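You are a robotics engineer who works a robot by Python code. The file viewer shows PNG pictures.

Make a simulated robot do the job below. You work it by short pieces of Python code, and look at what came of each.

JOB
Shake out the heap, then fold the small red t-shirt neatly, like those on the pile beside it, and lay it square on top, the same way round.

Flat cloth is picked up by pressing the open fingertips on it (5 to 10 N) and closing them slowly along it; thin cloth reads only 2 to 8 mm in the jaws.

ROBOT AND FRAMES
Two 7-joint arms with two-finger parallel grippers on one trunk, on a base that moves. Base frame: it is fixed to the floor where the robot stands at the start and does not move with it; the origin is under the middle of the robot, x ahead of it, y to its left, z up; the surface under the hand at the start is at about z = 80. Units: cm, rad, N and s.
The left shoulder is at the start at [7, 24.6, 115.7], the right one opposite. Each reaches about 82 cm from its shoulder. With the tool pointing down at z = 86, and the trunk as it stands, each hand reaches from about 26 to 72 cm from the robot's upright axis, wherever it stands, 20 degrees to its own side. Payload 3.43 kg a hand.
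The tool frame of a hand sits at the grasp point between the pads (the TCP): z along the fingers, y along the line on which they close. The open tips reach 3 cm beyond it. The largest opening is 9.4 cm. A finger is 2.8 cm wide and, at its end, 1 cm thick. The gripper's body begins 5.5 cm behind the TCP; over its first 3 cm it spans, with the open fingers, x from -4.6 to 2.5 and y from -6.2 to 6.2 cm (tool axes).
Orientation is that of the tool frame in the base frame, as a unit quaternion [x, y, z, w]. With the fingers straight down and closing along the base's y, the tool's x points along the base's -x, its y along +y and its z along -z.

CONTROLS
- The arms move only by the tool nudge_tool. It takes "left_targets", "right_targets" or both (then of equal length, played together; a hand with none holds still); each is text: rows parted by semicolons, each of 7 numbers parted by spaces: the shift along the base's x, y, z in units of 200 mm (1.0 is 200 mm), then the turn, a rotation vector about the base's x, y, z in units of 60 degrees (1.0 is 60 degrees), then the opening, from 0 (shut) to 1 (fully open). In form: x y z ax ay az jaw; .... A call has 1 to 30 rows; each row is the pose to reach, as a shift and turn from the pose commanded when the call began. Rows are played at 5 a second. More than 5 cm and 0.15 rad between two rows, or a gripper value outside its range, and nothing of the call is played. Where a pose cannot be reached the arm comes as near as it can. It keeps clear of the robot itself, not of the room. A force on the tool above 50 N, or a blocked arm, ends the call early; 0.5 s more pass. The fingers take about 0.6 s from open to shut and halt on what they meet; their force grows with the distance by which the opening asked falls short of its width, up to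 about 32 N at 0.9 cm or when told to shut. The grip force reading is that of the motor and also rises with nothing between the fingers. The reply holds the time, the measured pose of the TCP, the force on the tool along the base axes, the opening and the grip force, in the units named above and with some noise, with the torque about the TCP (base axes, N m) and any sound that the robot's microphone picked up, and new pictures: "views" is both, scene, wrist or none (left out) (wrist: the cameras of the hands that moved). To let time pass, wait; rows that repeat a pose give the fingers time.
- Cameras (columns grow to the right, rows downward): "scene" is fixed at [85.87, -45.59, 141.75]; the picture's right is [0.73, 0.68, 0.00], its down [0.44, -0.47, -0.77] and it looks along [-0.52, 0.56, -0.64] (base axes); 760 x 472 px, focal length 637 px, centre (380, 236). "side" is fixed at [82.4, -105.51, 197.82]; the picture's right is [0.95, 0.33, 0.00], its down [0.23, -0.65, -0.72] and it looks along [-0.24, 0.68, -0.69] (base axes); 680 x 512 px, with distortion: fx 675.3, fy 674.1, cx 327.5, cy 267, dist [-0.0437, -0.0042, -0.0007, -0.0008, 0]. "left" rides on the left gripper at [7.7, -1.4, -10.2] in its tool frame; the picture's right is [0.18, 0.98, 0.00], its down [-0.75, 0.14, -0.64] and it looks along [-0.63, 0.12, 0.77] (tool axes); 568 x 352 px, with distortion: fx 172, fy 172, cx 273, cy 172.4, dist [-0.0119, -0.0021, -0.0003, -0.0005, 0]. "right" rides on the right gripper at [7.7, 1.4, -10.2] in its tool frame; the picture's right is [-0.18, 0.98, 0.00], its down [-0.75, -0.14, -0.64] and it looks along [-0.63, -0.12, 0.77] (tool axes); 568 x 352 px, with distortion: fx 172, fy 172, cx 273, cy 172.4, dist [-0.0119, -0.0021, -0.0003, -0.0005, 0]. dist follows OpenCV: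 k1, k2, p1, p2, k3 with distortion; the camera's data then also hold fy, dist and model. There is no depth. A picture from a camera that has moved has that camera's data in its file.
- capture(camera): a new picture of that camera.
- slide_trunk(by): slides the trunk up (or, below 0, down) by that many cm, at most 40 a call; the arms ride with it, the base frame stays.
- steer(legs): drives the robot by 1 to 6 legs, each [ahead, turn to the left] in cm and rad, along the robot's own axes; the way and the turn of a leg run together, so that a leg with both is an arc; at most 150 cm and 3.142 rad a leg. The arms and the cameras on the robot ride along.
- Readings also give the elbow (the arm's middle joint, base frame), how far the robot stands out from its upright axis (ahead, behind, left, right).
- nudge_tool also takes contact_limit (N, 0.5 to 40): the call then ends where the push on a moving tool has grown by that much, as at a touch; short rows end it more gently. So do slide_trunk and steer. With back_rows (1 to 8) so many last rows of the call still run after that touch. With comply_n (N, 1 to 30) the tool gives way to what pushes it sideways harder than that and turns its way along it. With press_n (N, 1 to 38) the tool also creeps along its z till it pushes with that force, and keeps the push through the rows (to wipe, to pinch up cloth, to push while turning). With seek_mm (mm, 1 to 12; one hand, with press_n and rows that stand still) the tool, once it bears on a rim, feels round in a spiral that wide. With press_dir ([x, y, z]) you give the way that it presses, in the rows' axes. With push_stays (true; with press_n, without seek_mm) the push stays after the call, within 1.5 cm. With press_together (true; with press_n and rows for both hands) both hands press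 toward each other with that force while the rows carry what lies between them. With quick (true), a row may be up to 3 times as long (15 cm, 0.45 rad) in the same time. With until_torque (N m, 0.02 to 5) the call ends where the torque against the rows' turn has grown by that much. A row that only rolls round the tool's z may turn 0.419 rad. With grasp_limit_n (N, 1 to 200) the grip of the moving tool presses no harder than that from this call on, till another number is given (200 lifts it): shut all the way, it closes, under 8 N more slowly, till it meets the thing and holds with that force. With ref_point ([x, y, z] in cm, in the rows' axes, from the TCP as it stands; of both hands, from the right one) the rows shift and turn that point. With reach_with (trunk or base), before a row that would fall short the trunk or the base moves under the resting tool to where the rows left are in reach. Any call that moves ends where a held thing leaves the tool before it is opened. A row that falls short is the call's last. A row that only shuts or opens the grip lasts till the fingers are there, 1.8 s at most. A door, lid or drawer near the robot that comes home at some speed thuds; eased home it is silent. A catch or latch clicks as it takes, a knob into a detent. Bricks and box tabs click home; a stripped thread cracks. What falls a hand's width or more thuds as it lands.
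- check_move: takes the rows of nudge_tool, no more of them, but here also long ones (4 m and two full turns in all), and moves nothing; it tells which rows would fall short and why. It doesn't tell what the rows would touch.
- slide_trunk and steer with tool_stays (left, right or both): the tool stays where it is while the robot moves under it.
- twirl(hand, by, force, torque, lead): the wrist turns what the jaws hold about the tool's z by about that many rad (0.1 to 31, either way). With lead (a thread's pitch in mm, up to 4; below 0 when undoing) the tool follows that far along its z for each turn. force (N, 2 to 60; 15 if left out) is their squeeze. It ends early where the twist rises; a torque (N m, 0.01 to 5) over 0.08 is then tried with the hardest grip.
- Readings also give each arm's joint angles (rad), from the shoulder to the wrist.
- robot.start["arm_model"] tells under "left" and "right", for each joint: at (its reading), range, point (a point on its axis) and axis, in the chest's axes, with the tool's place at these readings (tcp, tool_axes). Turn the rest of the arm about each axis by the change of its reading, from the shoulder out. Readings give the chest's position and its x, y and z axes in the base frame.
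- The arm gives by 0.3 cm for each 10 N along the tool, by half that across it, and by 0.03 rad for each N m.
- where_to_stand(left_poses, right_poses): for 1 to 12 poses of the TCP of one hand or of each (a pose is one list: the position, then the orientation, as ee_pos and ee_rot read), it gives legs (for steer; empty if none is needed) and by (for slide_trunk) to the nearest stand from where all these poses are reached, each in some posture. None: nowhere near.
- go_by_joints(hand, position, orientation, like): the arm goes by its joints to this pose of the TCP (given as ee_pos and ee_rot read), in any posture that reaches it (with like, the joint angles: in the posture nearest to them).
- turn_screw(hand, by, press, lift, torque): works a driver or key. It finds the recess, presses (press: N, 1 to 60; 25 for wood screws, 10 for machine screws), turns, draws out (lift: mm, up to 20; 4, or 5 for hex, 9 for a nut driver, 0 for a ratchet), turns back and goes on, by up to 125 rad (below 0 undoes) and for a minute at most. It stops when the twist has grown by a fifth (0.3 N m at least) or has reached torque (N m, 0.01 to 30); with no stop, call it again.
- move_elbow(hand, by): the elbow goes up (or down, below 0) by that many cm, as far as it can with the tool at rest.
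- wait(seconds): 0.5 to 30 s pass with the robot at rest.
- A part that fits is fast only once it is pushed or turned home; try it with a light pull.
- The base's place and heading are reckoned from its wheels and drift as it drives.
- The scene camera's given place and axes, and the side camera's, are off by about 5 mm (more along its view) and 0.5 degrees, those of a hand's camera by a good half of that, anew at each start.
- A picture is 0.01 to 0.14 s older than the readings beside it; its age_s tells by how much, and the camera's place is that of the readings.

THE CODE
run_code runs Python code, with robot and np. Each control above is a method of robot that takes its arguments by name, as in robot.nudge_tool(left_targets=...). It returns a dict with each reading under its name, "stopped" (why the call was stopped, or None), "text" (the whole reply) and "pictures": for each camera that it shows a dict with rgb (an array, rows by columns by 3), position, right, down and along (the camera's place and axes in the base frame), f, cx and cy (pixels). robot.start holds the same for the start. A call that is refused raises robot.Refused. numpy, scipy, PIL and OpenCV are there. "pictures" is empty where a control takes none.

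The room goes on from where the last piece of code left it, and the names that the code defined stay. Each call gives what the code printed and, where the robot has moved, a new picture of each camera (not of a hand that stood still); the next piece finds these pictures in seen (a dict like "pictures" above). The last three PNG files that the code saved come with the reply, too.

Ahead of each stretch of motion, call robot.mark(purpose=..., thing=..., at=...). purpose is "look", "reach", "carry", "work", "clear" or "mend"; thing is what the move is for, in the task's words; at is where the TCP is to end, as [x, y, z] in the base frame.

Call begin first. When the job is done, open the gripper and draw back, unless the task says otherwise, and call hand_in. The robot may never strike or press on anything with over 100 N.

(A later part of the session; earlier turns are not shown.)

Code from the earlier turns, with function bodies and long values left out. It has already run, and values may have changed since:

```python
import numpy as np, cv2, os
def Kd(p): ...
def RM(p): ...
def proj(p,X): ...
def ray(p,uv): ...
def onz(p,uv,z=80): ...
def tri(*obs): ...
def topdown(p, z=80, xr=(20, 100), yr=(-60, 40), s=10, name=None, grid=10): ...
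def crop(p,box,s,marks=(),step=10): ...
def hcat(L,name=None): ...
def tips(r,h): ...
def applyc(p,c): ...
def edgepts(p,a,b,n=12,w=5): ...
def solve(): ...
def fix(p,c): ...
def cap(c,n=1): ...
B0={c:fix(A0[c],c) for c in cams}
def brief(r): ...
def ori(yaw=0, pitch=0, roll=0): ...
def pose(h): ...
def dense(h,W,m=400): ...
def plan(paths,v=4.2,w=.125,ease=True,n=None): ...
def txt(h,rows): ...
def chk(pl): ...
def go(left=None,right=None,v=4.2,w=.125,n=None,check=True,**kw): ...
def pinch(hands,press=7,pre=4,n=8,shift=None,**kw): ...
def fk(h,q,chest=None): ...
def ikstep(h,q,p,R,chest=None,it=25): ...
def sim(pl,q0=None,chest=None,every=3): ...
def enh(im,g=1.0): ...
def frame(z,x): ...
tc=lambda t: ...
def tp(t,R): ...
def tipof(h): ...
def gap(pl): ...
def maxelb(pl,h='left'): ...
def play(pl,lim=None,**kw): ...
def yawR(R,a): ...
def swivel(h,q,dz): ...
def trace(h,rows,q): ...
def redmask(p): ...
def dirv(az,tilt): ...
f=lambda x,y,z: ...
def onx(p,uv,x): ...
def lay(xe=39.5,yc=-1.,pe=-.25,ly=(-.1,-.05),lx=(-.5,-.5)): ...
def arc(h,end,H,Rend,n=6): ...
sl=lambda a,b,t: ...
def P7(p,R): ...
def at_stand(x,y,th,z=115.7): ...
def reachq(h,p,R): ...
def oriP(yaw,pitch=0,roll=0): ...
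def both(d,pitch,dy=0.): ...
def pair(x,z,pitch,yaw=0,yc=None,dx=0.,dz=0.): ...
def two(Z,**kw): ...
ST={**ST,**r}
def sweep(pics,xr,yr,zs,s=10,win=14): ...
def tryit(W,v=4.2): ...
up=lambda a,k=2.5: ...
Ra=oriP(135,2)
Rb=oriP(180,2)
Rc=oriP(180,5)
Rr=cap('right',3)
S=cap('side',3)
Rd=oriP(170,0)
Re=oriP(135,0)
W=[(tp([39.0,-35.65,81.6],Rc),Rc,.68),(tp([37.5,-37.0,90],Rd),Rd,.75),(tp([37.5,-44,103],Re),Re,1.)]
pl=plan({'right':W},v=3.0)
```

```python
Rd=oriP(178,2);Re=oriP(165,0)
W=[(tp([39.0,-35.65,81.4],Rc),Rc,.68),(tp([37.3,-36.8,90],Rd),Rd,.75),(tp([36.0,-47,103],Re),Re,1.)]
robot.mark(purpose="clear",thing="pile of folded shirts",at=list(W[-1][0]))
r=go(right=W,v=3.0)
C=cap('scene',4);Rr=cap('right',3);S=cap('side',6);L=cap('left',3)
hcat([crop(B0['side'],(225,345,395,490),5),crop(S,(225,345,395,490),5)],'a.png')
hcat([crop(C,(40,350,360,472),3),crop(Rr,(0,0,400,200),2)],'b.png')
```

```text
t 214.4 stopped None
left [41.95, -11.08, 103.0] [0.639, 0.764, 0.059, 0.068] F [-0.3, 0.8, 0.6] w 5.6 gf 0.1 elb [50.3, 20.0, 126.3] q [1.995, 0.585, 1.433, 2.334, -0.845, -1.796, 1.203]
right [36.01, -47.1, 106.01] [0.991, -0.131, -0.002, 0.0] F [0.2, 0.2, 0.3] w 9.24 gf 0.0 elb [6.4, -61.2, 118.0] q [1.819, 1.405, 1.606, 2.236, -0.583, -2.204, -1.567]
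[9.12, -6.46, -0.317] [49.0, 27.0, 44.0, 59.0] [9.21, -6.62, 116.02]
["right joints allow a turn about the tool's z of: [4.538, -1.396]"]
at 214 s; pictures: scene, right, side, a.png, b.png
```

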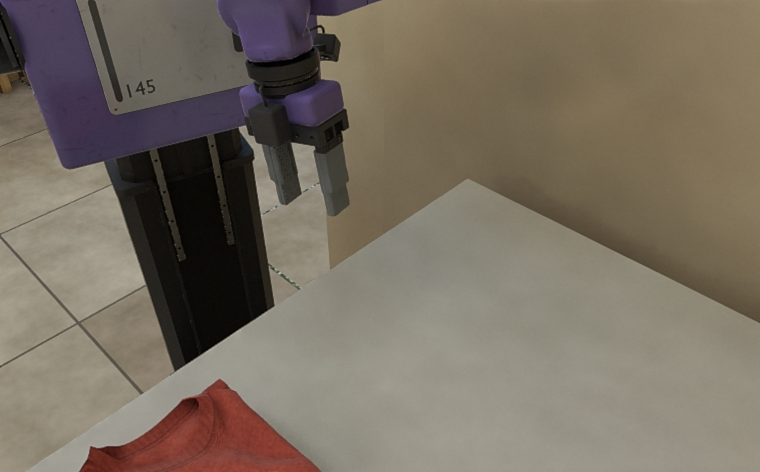

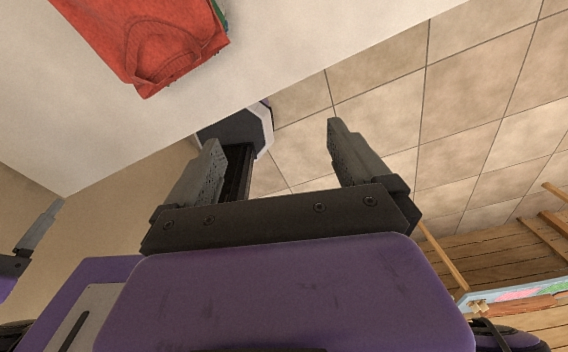

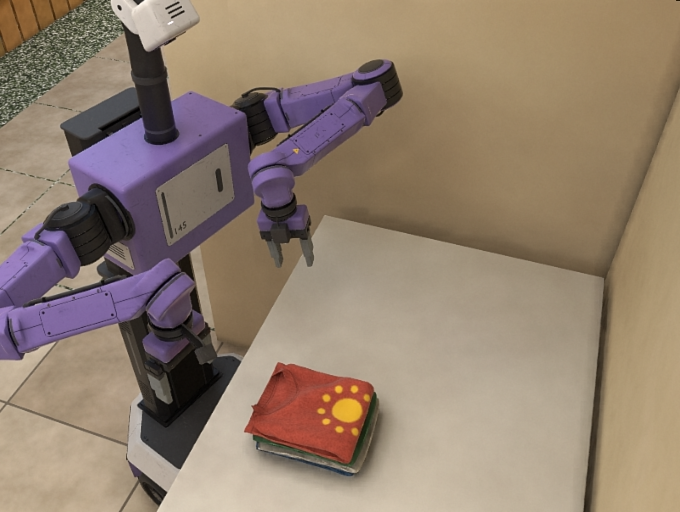

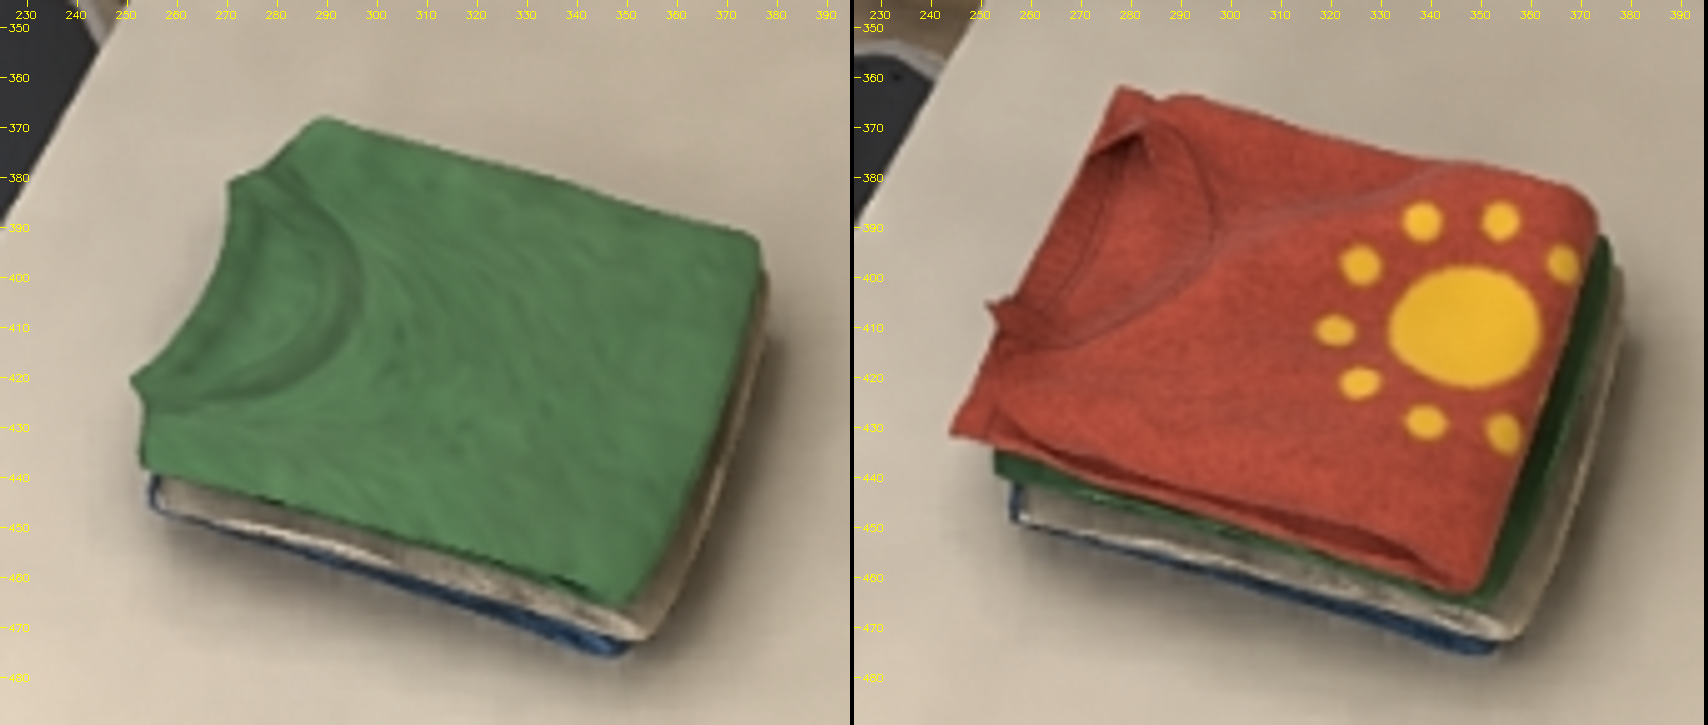

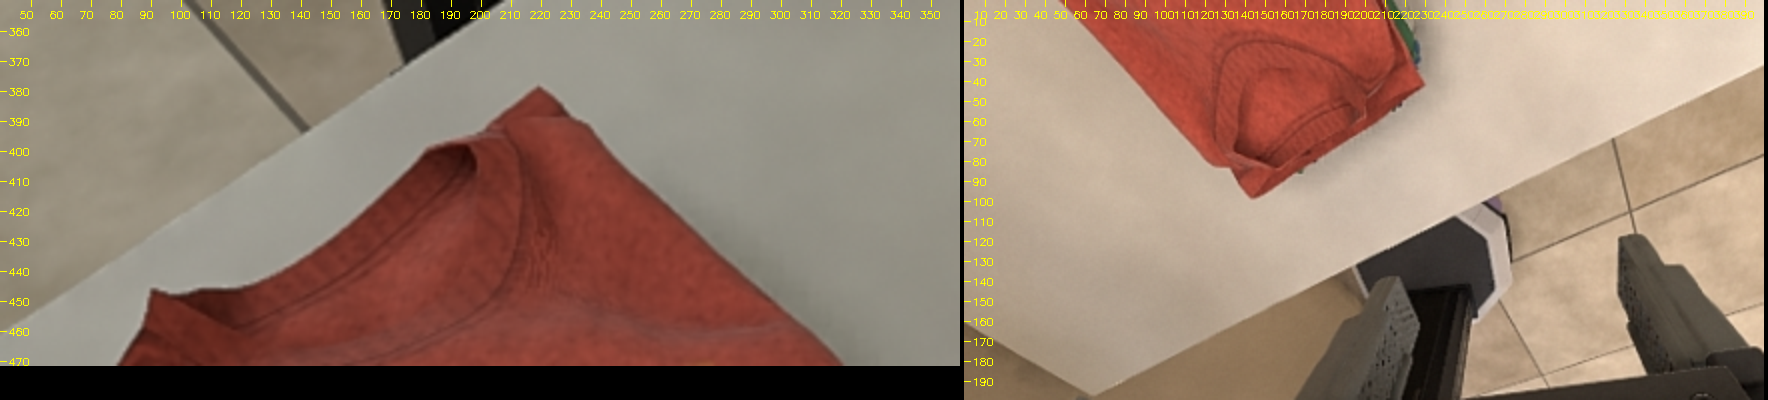

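```python
print('hem L',tri((S,(278,362)),(C,(219,378.5)),(Rr,(144,99))))
print('hem R',tri((S,(244,431)),(Rr,(229.5,42))))
print('collar tip R',tri((S,(251.5,405)),(C,(90,446))))
print('shoulder L',tri((S,(291,364)),(C,(235,390))))
for n,uv,z in [('fold R',(349,461),87),('fold L',(372,386),88),('green near R now',(253,438),84.6)]: print(n,np.round(onz(S,uv,z),1))
print('green near R start',np.round(onz(B0['side'],(253,436.5),84.6),1))
print('blue far R start/now',np.round(onz(B0['side'],(349,475.5),80.5),1),np.round(onz(S,(351.5,475.5),80.5),1))
print('blue near R start/now',np.round(onz(B0['side'],(254.5,446),80.5),1),np.round(onz(S,(256,448.5),80.5),1))
hcat([up(topdown(B0['side'],85.3,(38,72),(-50,-21),10,grid=5),2),up(topdown(S,88,(38,72),(-50,-21),10,grid=5),2)],'a.png')
print(ST['left_gripper_width'],ST['right_gripper_width'])
```

```text
hem L (array([ 44.14, -27.05,  86.58]), [0.14, 0.06, 0.09])
hem R (array([ 44.22, -44.37,  86.45]), [0.1, 0.1])
collar tip R (array([ 44.62, -40.72,  90.27]), [0.01, 0.01])
shoulder L (array([ 47.23, -27.17,  87.49]), [0.06, 0.06])
fold R [ 65.1 -44.2  87. ]
fold L [ 64.6 -27.5  88. ]
green near R now [ 45.9 -44.1  84.6]
green near R start [ 45.8 -43.8  84.6]
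blue far R start/now [ 65.  -43.6  80.5] [ 65.5 -43.4  80.5]
blue near R start/now [ 45.6 -43.5  80.5] [ 46.1 -43.9  80.5]
5.6 9.24
at 214 s; pictures: a.png
```

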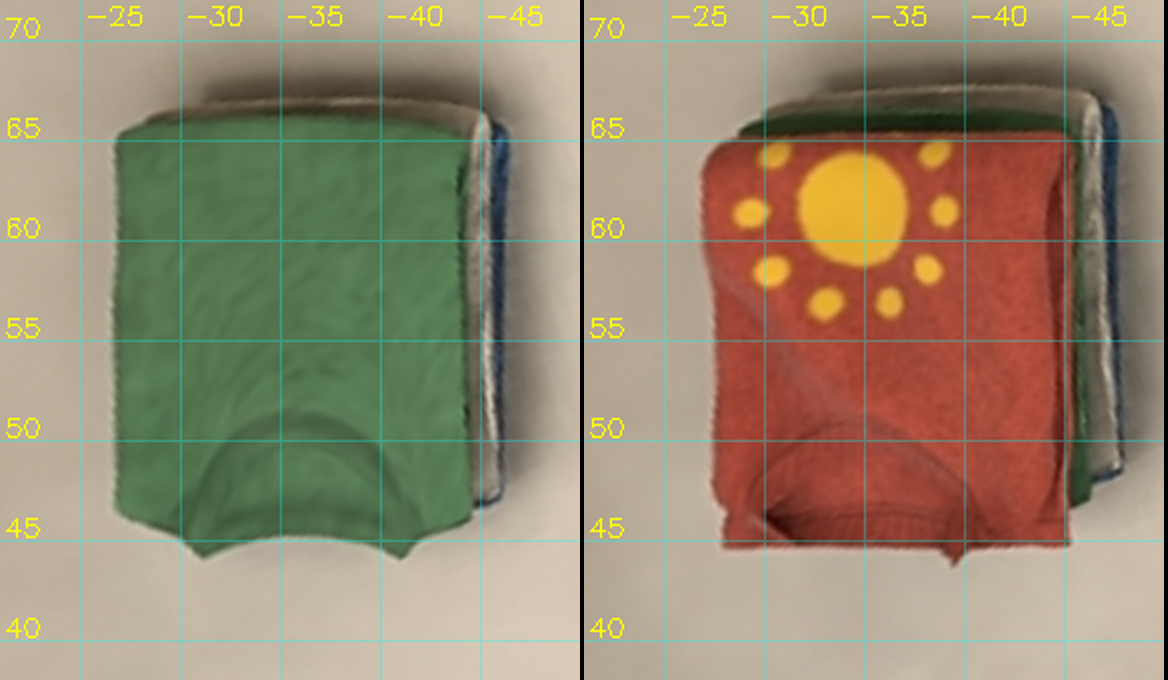

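Request:
hand_in()

```text
Handed in.
```

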